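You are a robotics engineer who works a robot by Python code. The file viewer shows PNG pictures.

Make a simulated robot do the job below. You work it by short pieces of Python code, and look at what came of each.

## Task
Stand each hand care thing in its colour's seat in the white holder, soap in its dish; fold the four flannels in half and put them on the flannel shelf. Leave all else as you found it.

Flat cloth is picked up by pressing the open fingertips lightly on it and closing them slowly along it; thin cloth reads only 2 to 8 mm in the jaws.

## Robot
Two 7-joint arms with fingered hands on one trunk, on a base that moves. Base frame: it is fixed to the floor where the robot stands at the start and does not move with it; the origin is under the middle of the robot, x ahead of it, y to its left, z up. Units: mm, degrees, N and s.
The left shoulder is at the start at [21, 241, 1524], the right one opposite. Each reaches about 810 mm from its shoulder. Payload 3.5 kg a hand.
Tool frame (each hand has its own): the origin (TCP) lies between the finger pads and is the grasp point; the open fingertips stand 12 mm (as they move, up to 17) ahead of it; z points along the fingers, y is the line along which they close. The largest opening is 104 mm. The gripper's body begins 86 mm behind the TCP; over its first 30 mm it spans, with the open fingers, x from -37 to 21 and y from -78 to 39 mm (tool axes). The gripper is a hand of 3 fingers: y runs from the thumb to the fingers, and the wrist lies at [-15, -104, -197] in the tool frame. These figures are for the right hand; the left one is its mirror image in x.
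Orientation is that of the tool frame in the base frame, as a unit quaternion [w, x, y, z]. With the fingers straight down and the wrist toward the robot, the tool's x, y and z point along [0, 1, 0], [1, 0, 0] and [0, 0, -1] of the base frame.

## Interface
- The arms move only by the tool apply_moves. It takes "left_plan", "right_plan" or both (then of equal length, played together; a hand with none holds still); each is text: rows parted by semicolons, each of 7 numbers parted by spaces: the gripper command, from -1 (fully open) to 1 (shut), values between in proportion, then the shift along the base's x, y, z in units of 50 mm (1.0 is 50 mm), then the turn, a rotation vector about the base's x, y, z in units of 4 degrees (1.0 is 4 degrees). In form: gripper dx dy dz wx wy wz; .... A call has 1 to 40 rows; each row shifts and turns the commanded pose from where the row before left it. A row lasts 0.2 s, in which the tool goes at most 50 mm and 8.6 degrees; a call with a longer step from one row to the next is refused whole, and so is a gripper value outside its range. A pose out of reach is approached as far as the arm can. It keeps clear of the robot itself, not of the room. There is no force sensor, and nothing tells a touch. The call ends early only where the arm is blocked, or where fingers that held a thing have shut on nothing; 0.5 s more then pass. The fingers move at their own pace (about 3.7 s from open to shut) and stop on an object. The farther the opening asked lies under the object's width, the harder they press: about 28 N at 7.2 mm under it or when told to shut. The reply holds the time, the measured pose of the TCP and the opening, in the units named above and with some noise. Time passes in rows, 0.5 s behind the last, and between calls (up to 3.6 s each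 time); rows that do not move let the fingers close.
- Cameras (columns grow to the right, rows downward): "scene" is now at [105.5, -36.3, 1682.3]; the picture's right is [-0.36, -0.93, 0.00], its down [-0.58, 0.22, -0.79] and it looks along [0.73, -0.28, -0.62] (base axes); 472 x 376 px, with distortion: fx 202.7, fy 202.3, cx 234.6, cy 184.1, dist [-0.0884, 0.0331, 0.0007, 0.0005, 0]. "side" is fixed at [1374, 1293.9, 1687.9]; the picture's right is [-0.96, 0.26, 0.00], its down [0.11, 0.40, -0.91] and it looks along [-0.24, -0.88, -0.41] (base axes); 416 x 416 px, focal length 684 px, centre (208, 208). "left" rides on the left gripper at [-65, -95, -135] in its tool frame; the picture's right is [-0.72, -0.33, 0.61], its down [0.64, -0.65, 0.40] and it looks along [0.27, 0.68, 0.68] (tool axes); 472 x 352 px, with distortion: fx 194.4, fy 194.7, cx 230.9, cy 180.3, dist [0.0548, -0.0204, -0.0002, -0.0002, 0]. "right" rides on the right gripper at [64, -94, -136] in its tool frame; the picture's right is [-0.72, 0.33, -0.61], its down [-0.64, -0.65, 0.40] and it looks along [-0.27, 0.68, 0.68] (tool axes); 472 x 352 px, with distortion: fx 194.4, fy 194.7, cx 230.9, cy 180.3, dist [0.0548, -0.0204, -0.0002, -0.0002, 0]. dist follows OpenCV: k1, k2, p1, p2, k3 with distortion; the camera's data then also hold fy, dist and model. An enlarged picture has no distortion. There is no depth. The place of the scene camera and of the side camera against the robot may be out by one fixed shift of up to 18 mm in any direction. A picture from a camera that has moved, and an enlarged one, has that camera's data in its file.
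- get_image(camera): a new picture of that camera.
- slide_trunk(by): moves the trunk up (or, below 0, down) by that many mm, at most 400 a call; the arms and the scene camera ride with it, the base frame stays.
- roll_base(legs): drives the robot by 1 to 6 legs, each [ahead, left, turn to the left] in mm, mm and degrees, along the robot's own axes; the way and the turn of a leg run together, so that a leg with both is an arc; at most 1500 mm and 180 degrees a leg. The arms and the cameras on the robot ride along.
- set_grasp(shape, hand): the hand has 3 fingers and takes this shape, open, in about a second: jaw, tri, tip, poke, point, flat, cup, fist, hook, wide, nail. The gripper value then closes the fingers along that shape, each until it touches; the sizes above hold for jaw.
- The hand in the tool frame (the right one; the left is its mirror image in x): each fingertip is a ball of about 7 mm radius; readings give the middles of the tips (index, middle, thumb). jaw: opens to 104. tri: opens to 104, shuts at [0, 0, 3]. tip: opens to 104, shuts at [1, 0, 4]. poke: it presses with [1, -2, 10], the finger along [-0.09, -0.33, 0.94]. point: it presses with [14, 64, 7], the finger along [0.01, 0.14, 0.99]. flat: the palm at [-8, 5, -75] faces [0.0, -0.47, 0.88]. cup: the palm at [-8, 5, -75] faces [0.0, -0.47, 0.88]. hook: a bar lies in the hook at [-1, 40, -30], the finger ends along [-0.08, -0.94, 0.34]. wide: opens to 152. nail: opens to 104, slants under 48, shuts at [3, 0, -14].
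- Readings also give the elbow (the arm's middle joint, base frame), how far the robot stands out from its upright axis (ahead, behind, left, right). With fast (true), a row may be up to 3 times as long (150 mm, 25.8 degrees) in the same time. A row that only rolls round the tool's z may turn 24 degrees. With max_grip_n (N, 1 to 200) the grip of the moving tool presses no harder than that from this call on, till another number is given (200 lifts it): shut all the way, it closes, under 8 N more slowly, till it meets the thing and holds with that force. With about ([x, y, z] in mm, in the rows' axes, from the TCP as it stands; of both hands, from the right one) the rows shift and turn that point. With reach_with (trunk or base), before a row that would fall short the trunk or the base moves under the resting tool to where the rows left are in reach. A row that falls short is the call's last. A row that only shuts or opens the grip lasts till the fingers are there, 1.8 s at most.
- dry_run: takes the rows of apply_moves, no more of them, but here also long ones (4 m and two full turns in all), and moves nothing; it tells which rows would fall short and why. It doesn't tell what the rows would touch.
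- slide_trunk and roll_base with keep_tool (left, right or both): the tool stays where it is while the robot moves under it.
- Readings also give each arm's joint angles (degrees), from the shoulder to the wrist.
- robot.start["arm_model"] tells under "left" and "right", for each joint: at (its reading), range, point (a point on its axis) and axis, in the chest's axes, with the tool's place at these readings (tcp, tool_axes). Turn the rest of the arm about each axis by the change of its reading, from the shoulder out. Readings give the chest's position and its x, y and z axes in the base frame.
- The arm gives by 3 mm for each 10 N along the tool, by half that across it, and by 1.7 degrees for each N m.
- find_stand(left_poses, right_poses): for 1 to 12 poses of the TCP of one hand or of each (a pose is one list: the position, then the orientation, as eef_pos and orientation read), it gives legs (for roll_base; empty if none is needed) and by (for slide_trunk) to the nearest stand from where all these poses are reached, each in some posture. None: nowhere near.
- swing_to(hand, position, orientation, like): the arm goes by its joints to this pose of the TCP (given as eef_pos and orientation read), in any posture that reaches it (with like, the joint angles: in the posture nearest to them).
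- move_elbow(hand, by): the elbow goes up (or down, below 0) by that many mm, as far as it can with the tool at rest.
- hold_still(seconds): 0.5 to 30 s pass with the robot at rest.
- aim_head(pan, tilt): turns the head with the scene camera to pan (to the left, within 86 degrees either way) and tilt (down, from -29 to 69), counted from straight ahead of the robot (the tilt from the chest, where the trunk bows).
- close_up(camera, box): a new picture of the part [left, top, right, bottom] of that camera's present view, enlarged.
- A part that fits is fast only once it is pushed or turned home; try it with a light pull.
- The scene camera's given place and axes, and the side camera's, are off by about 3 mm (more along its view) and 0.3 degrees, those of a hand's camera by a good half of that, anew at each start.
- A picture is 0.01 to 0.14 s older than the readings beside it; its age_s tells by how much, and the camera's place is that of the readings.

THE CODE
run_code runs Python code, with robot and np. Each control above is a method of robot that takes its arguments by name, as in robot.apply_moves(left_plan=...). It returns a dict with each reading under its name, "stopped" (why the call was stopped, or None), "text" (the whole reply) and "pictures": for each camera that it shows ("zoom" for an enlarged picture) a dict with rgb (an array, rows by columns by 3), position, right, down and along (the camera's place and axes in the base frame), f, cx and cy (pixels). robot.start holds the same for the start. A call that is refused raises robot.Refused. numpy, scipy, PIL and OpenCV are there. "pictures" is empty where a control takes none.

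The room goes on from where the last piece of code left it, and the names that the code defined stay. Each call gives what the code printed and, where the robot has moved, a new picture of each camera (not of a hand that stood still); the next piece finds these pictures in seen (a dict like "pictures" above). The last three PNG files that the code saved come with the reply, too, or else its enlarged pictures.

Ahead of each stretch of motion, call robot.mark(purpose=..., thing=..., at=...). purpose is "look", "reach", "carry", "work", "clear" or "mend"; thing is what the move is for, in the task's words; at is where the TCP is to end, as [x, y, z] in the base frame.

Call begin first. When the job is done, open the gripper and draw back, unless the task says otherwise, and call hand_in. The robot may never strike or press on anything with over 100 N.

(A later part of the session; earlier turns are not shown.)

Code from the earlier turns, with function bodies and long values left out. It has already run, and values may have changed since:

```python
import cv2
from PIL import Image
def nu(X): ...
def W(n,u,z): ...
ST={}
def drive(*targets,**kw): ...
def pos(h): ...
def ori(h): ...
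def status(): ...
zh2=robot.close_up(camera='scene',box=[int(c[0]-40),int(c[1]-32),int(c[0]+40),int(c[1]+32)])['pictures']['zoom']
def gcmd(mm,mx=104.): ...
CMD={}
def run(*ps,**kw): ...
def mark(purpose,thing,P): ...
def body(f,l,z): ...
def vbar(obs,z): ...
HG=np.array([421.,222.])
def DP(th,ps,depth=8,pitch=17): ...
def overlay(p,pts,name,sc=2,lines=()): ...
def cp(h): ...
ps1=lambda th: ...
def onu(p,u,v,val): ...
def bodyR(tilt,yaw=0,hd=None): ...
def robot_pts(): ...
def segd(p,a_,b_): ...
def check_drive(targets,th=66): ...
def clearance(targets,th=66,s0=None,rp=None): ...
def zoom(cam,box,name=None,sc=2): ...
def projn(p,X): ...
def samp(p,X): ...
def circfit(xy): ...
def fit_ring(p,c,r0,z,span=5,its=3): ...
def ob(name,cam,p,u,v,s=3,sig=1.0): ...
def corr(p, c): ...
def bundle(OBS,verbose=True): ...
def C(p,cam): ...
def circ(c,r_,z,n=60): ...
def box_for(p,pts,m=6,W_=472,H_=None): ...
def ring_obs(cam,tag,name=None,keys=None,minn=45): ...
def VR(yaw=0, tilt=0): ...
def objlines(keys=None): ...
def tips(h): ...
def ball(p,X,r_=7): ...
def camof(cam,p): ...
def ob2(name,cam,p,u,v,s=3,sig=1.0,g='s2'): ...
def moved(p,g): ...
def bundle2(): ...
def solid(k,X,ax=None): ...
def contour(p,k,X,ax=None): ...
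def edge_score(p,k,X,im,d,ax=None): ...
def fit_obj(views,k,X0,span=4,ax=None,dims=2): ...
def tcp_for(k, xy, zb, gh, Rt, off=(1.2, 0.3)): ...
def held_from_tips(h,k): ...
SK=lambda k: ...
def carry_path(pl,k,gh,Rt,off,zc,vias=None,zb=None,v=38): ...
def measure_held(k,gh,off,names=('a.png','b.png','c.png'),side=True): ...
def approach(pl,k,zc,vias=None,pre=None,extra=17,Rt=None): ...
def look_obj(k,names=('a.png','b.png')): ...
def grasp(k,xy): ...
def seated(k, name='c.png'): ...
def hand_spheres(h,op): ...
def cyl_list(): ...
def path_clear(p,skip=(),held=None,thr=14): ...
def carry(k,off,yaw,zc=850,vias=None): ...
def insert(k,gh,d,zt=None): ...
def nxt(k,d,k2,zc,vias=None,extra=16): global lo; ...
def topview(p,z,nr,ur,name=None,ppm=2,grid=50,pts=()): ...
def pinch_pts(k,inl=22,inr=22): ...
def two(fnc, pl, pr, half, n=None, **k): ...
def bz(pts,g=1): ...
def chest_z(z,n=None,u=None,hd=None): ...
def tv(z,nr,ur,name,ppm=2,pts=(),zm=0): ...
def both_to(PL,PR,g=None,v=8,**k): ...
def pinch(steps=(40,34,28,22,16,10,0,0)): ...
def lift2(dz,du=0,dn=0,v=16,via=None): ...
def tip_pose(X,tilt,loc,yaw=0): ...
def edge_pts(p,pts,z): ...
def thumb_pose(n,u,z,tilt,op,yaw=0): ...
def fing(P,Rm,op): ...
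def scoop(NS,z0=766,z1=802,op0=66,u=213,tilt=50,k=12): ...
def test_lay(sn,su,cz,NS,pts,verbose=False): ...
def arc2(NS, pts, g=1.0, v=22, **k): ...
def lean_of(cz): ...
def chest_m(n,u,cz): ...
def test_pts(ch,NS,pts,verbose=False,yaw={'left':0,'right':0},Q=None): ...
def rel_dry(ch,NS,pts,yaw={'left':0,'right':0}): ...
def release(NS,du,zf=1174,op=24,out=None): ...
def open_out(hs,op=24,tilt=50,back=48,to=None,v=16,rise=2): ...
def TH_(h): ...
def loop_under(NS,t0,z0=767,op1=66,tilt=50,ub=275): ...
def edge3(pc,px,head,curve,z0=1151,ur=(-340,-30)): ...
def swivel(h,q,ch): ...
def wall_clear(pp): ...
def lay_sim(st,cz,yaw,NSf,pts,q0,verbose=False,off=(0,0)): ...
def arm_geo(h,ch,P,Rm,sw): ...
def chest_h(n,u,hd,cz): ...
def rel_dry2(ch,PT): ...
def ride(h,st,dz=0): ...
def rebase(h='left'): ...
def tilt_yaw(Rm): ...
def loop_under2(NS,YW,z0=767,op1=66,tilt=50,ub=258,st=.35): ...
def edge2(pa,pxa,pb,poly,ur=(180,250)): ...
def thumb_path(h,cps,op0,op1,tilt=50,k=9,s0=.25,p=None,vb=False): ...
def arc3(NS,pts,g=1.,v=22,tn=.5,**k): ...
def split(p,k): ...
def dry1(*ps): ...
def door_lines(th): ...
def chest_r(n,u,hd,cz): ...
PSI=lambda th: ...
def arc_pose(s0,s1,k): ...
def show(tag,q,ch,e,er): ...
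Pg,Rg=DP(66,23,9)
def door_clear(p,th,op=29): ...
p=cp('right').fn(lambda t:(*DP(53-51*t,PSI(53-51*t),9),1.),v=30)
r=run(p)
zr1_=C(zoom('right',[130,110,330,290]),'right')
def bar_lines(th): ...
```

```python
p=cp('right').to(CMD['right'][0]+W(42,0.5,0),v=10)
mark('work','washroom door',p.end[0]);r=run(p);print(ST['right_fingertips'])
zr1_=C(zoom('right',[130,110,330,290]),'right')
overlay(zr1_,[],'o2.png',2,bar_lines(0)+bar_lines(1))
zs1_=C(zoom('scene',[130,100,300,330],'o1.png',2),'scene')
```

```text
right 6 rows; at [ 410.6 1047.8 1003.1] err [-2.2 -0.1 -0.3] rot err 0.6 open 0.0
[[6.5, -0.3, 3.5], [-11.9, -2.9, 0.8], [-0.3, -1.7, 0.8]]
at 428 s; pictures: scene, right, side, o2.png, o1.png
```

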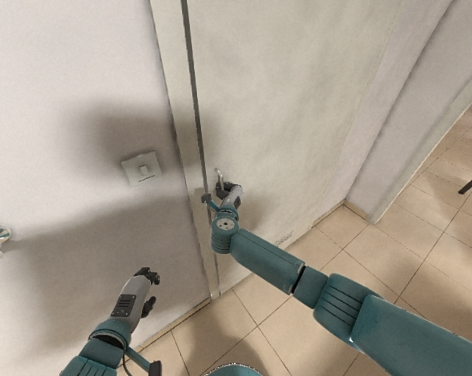

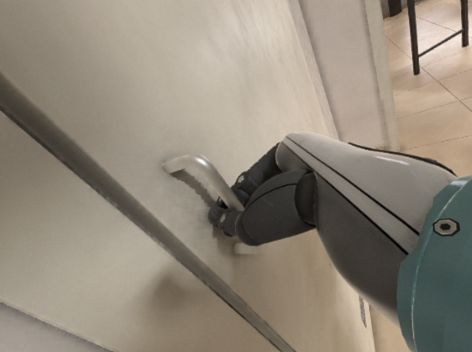

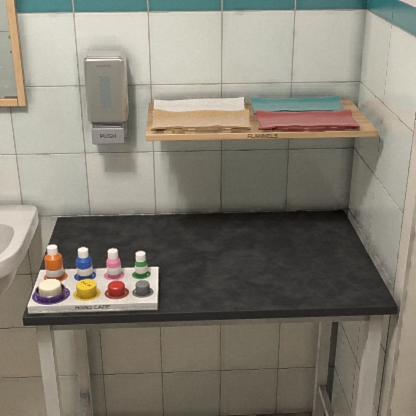

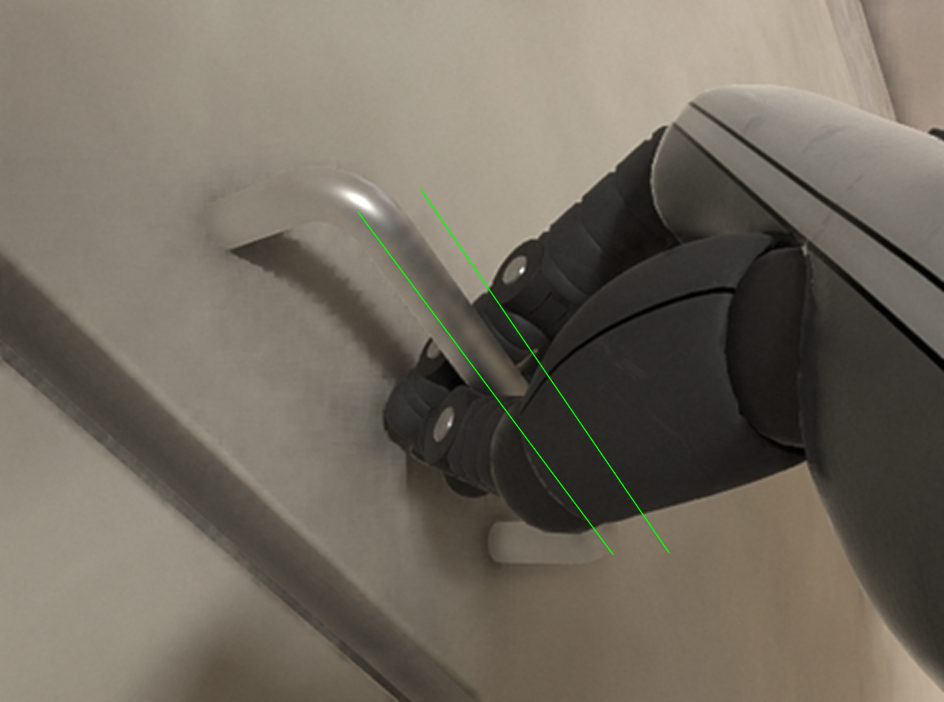

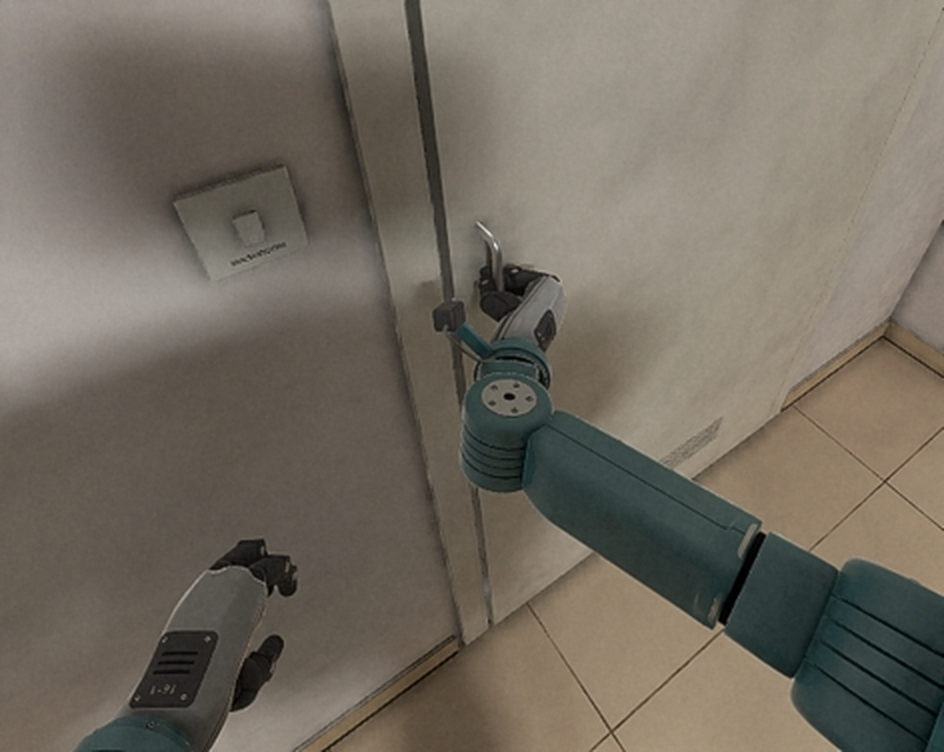

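```python
p=cp('right').to(CMD['right'][0]+W(6.5,0,0),v=4,nmin=2)
mark('work','washroom door',p.end[0]);r=run(p);print(ST['right_fingertips'])
zr1_=C(zoom('right',[130,110,330,290]),'right')
overlay(zr1_,[],'o2.png',2,bar_lines(0)+bar_lines(1))
for nm in('sc4','rc1','zr2','rc2','zh2','sc5'):
    o_=globals()[nm];print(nm,np.round(nu(np.array(o_['position']))),o_['rgb'].shape,round(o_['f']))
overlay(C(zh2,'scene') if True else zh2,[],'o3.png',2,bar_lines(0))
```

```text
right 2 rows; at [ 410.9 1047.2 1003. ] err [-8.3 -0.8 -0.4] rot err 0.9 open 0.0
[[6.5, -0.3, 3.5], [-11.9, -2.9, 0.8], [-2.3, -0.8, 0.4]]
sc4 [-167. 1273. 1706.] (376, 472, 3) 203
rc1 [-134. 1134. 1177.] (352, 472, 3) 194
zr2 [ 227. 1142. 1122.] (351, 472, 3) 578
rc2 [ 227. 1142. 1122.] (352, 472, 3) 194
zh2 [ -45. 1299. 1676.] (376, 472, 3) 1163
sc5 [ -45. 1299. 1676.] (376, 472, 3) 203
at 429 s; pictures: scene, side, o2.png, o3.png
```

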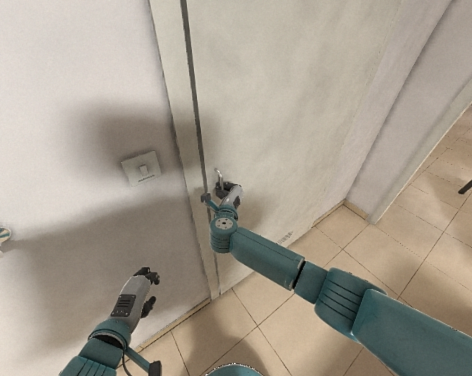

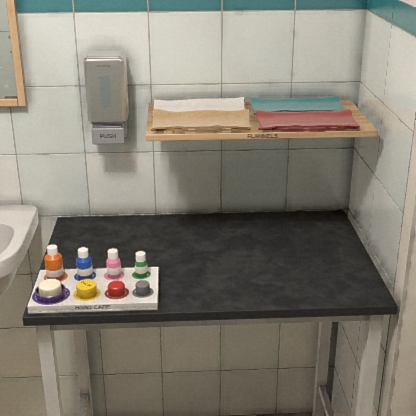

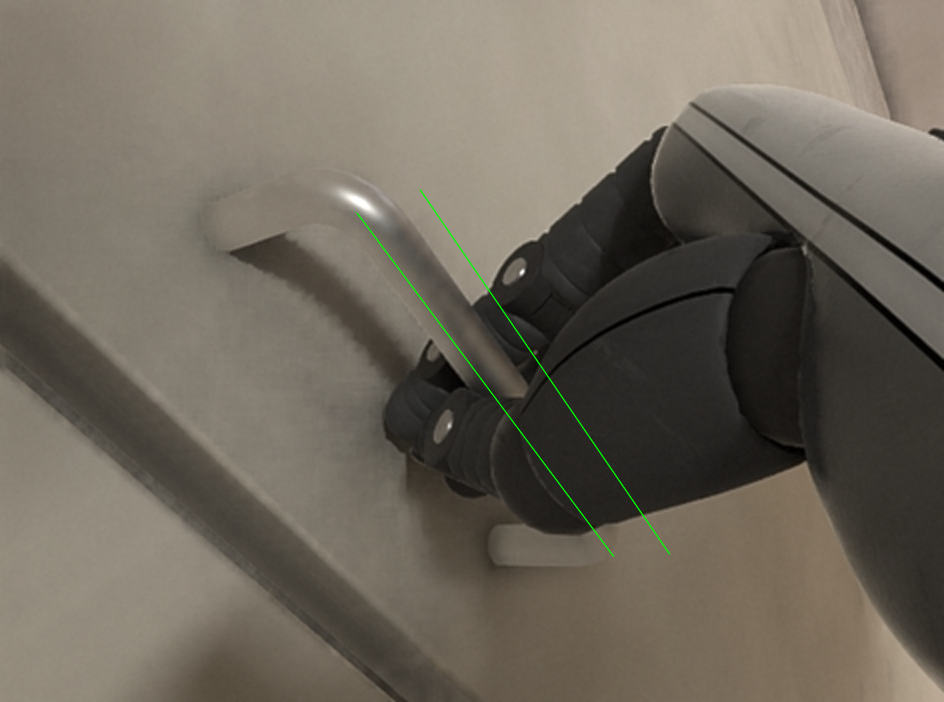

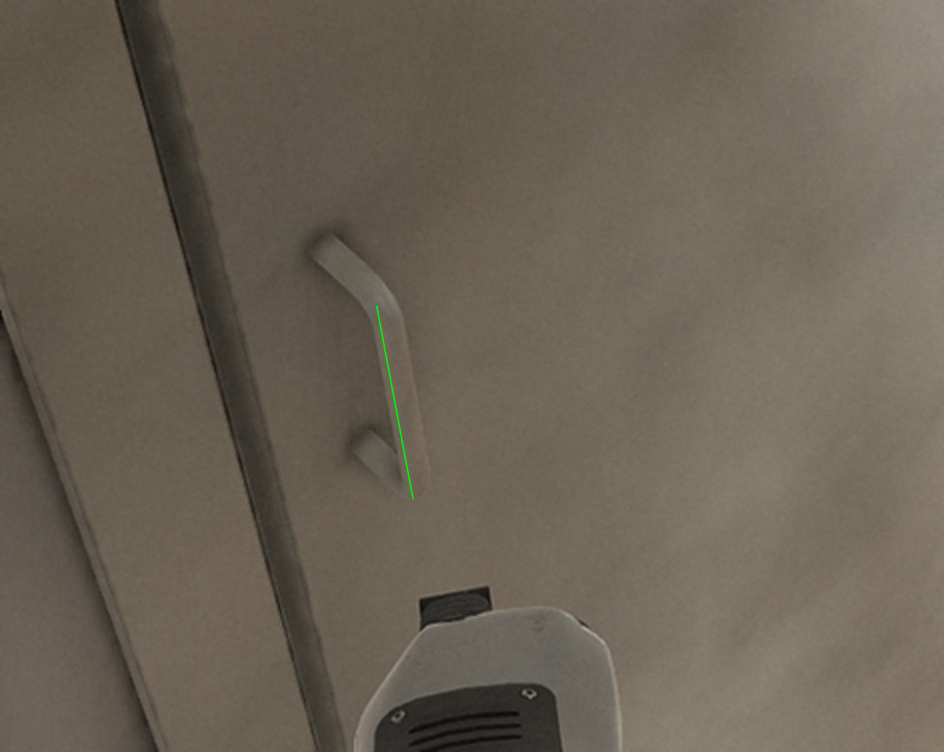

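```python
P0,R0,_=CMD['right'];E=W(406,1047.5,1003.3)
p=cp('right');p.L.append((E+W(4,0,0),R0,1.));p.L.append((E,R0,gcmd(14)));p.wait(1,g=gcmd(46))
mark('clear','washroom door',body(330,-190,950));r=run(p)
print(ST['right_opening'],ST['right_fingertips'])
if ST['right_opening']>30:
    p=cp('right');p.to(E-R0[:,2]*55,v=20,eout=False)
    G=body(335,-195,965);p.to(G,bodyR(25),g=-1.,via=[p.end[0]-R0[:,2]*70],v=30,ein=False,rt=(.1,1))
    l_=cp('left').wait(len(p.L),g=-1.)
    print([np.round(nu(x[0])) for x in p.L]);print(door_clear(p,0,60))
    if dry1(p,l_): r=run(p,l_)
status()
zs1_=C(zoom('scene',[130,100,300,330]),'scene');overlay(zs1_,[],'o1.png',2,bar_lines(0))
```

```text
right 3 rows; at [ 405.2 1048.  1003.3] err [-0.8  0.5  0. ] rot err 0.1 open 44.7
44.7 [[6.1, 30.3, 4.1], [-10.7, 29.8, 3.8], [0.4, -31.5, 3.0]]
[array([ 398., 1048., 1006.]), array([ 383., 1048., 1010.]), array([ 368., 1048., 1015.]), array([ 353., 1048., 1019.]), array([ 332., 1047., 1023.]), array([ 317., 1046., 1024.]), array([ 300., 1045., 1023.]), array([ 280., 1044., 1022.]), array([ 259., 1042., 1019.]), array([ 235., 1041., 1015.]), array([ 209., 1038., 1010.]), array([ 182., 1036., 1004.]), array([ 155., 1033.,  997.]), array([ 127., 1031.,  990.]), array([ 100., 1028.,  982.]), array([  73., 1025.,  975.]), array([  52., 1023.,  968.]), array([  41., 1022.,  965.])]
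[9, 24, 39, 54, 74, 87, 102, 119, 138, 159, 182, 207, 233, 258, 282, 306, 325, 335]
18 every row is in reach
right 18 rows; at [  39.9 1022.7  965.4] err [-0.9  0.6  0.4] rot err 0.1 open 96.5
left 18 rows; at [ 242.3 1349.9  947. ] err [-0.6  0.4  0.3] rot err 0.2 open 97.2
t 434.9 stand [-127.9 1371.   -34. ] chest [-110.4 1360.3 1320.7] lean 3.1 out [400.0, 240.0, 370.0, 540.0] trunk [-415.0, 339.0]
left [ 242.3 1349.9  947. ] z [ 35. -24. -91.] y [ 75. -51.  42.] open 97.2 q [-35.1, 14.7, -16.3, 138.4, -28.4, -41.5, 33.7] elbow [ -52.7 1695.  1072. ]
right [  39.9 1022.7  965.4] z [ 35. -23. -91.] y [ 75. -51.  42.] open 96.5 q [31.6, 58.5, -90.7, 140.7, 145.6, 83.6, -85.3] elbow [-293.5  901.  1159. ]
at 435 s; pictures: scene, right, left, side, o1.png
```

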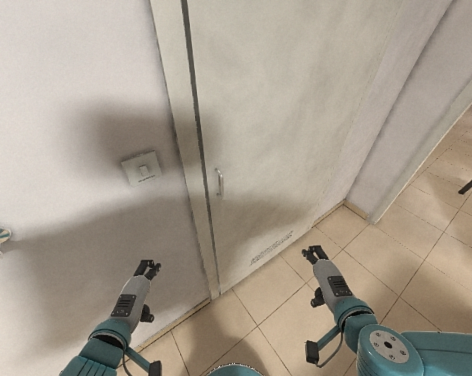

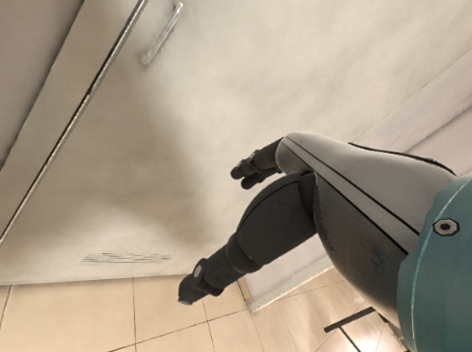

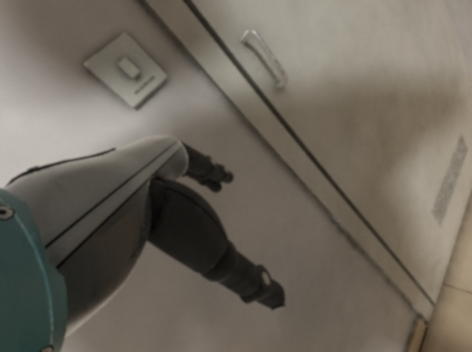

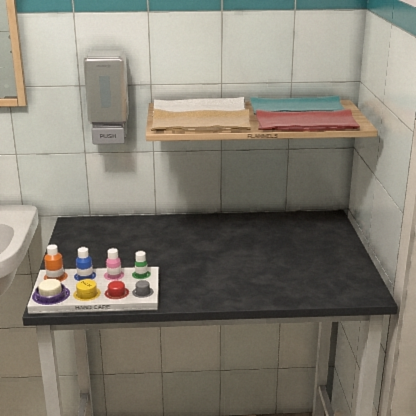

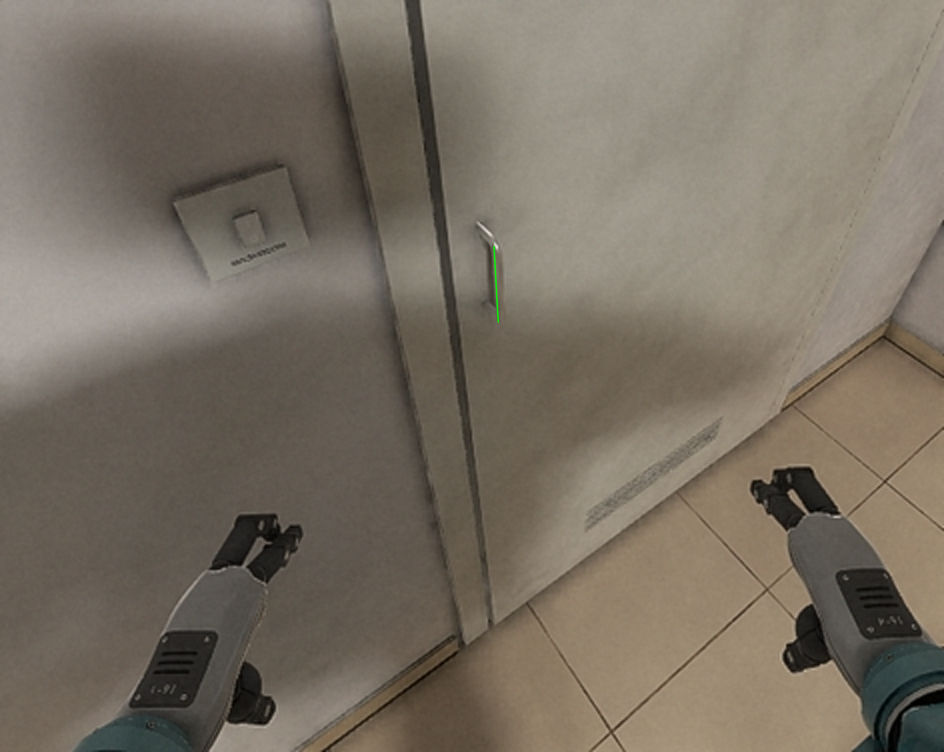

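```python
s0_=np.array(robot.start['pictures']['side']['rgb']).astype(np.uint8);s1_=np.array(robot.get_image(camera='side')['pictures']['side']['rgb']).astype(np.uint8)
Image.fromarray(cv2.resize(np.hstack([s0_,s1_]),None,fx=1.6,fy=1.6,interpolation=cv2.INTER_CUBIC)).save('cmp.png')
z2=zoom('side',[20,225,170,325],'z2.png',2);z3=zoom('side',[140,85,385,150],'z3.png',2)
```

```text
at 439 s; pictures: cmp.png, z2.png, z3.png
```

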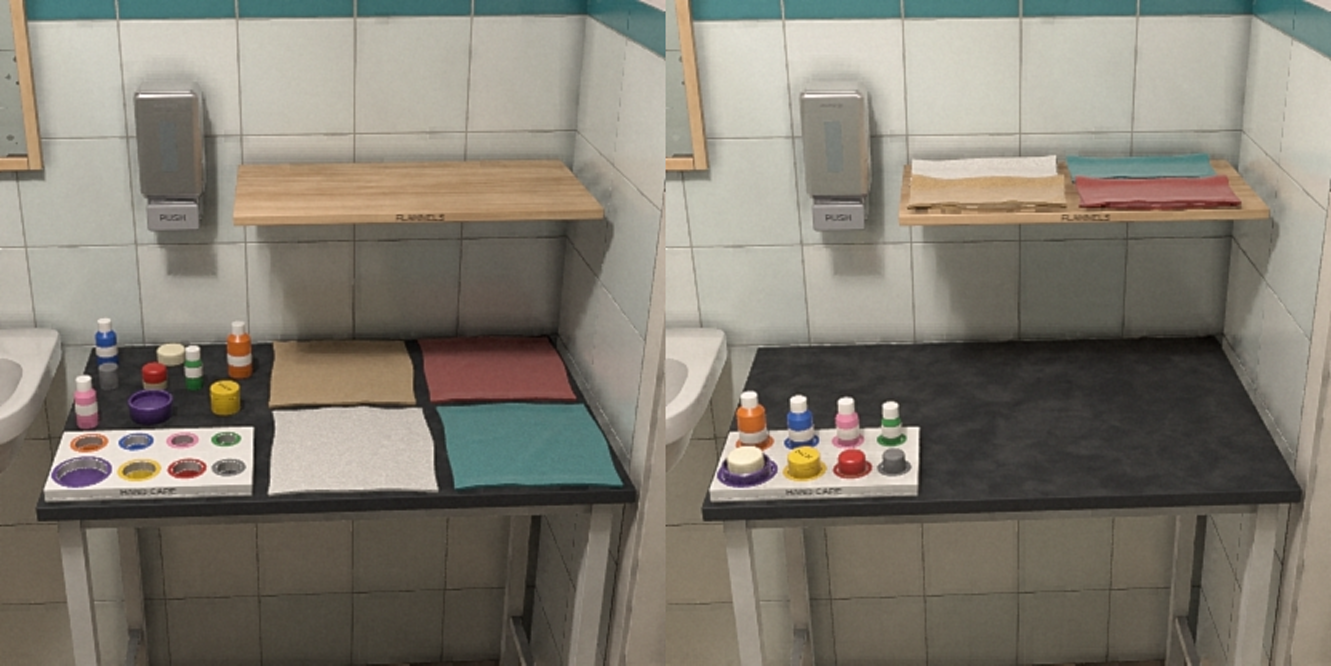

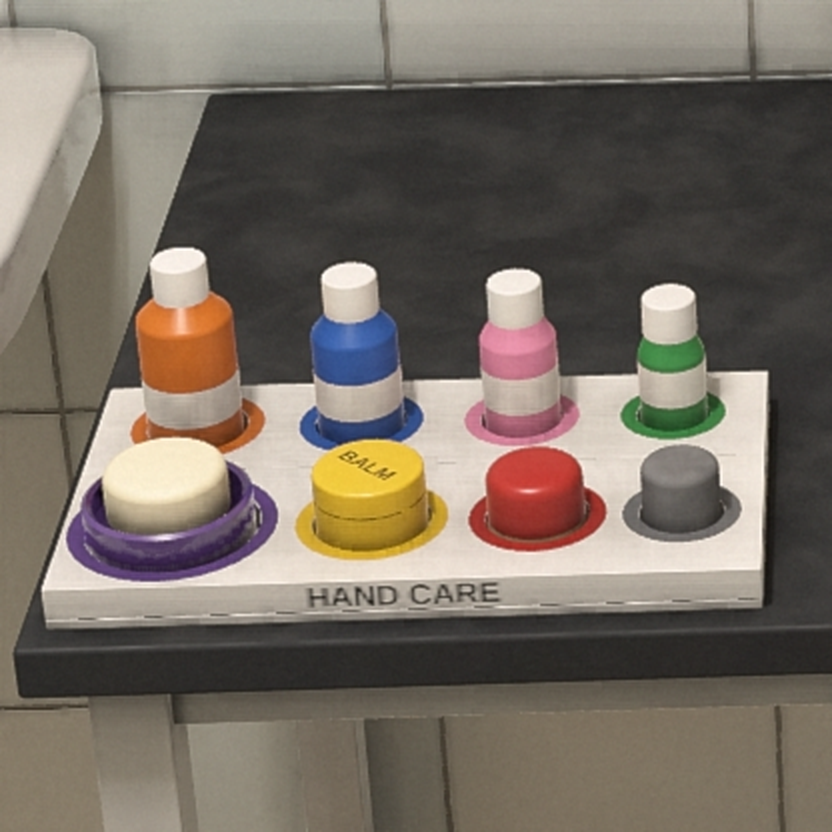

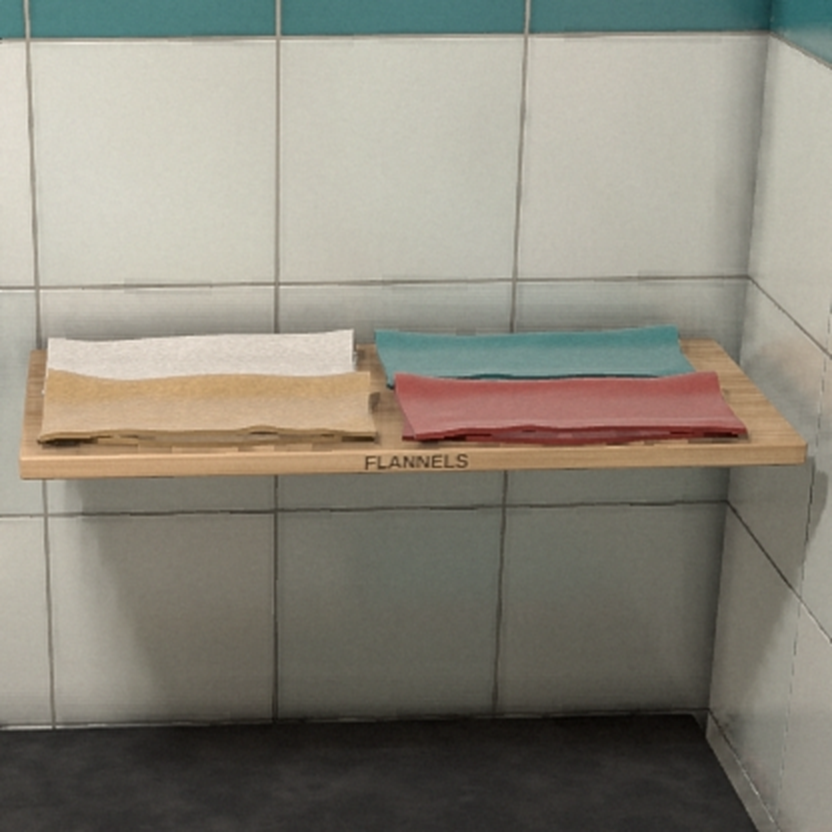

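Request:
hand_in()

```text
Handed in.
```

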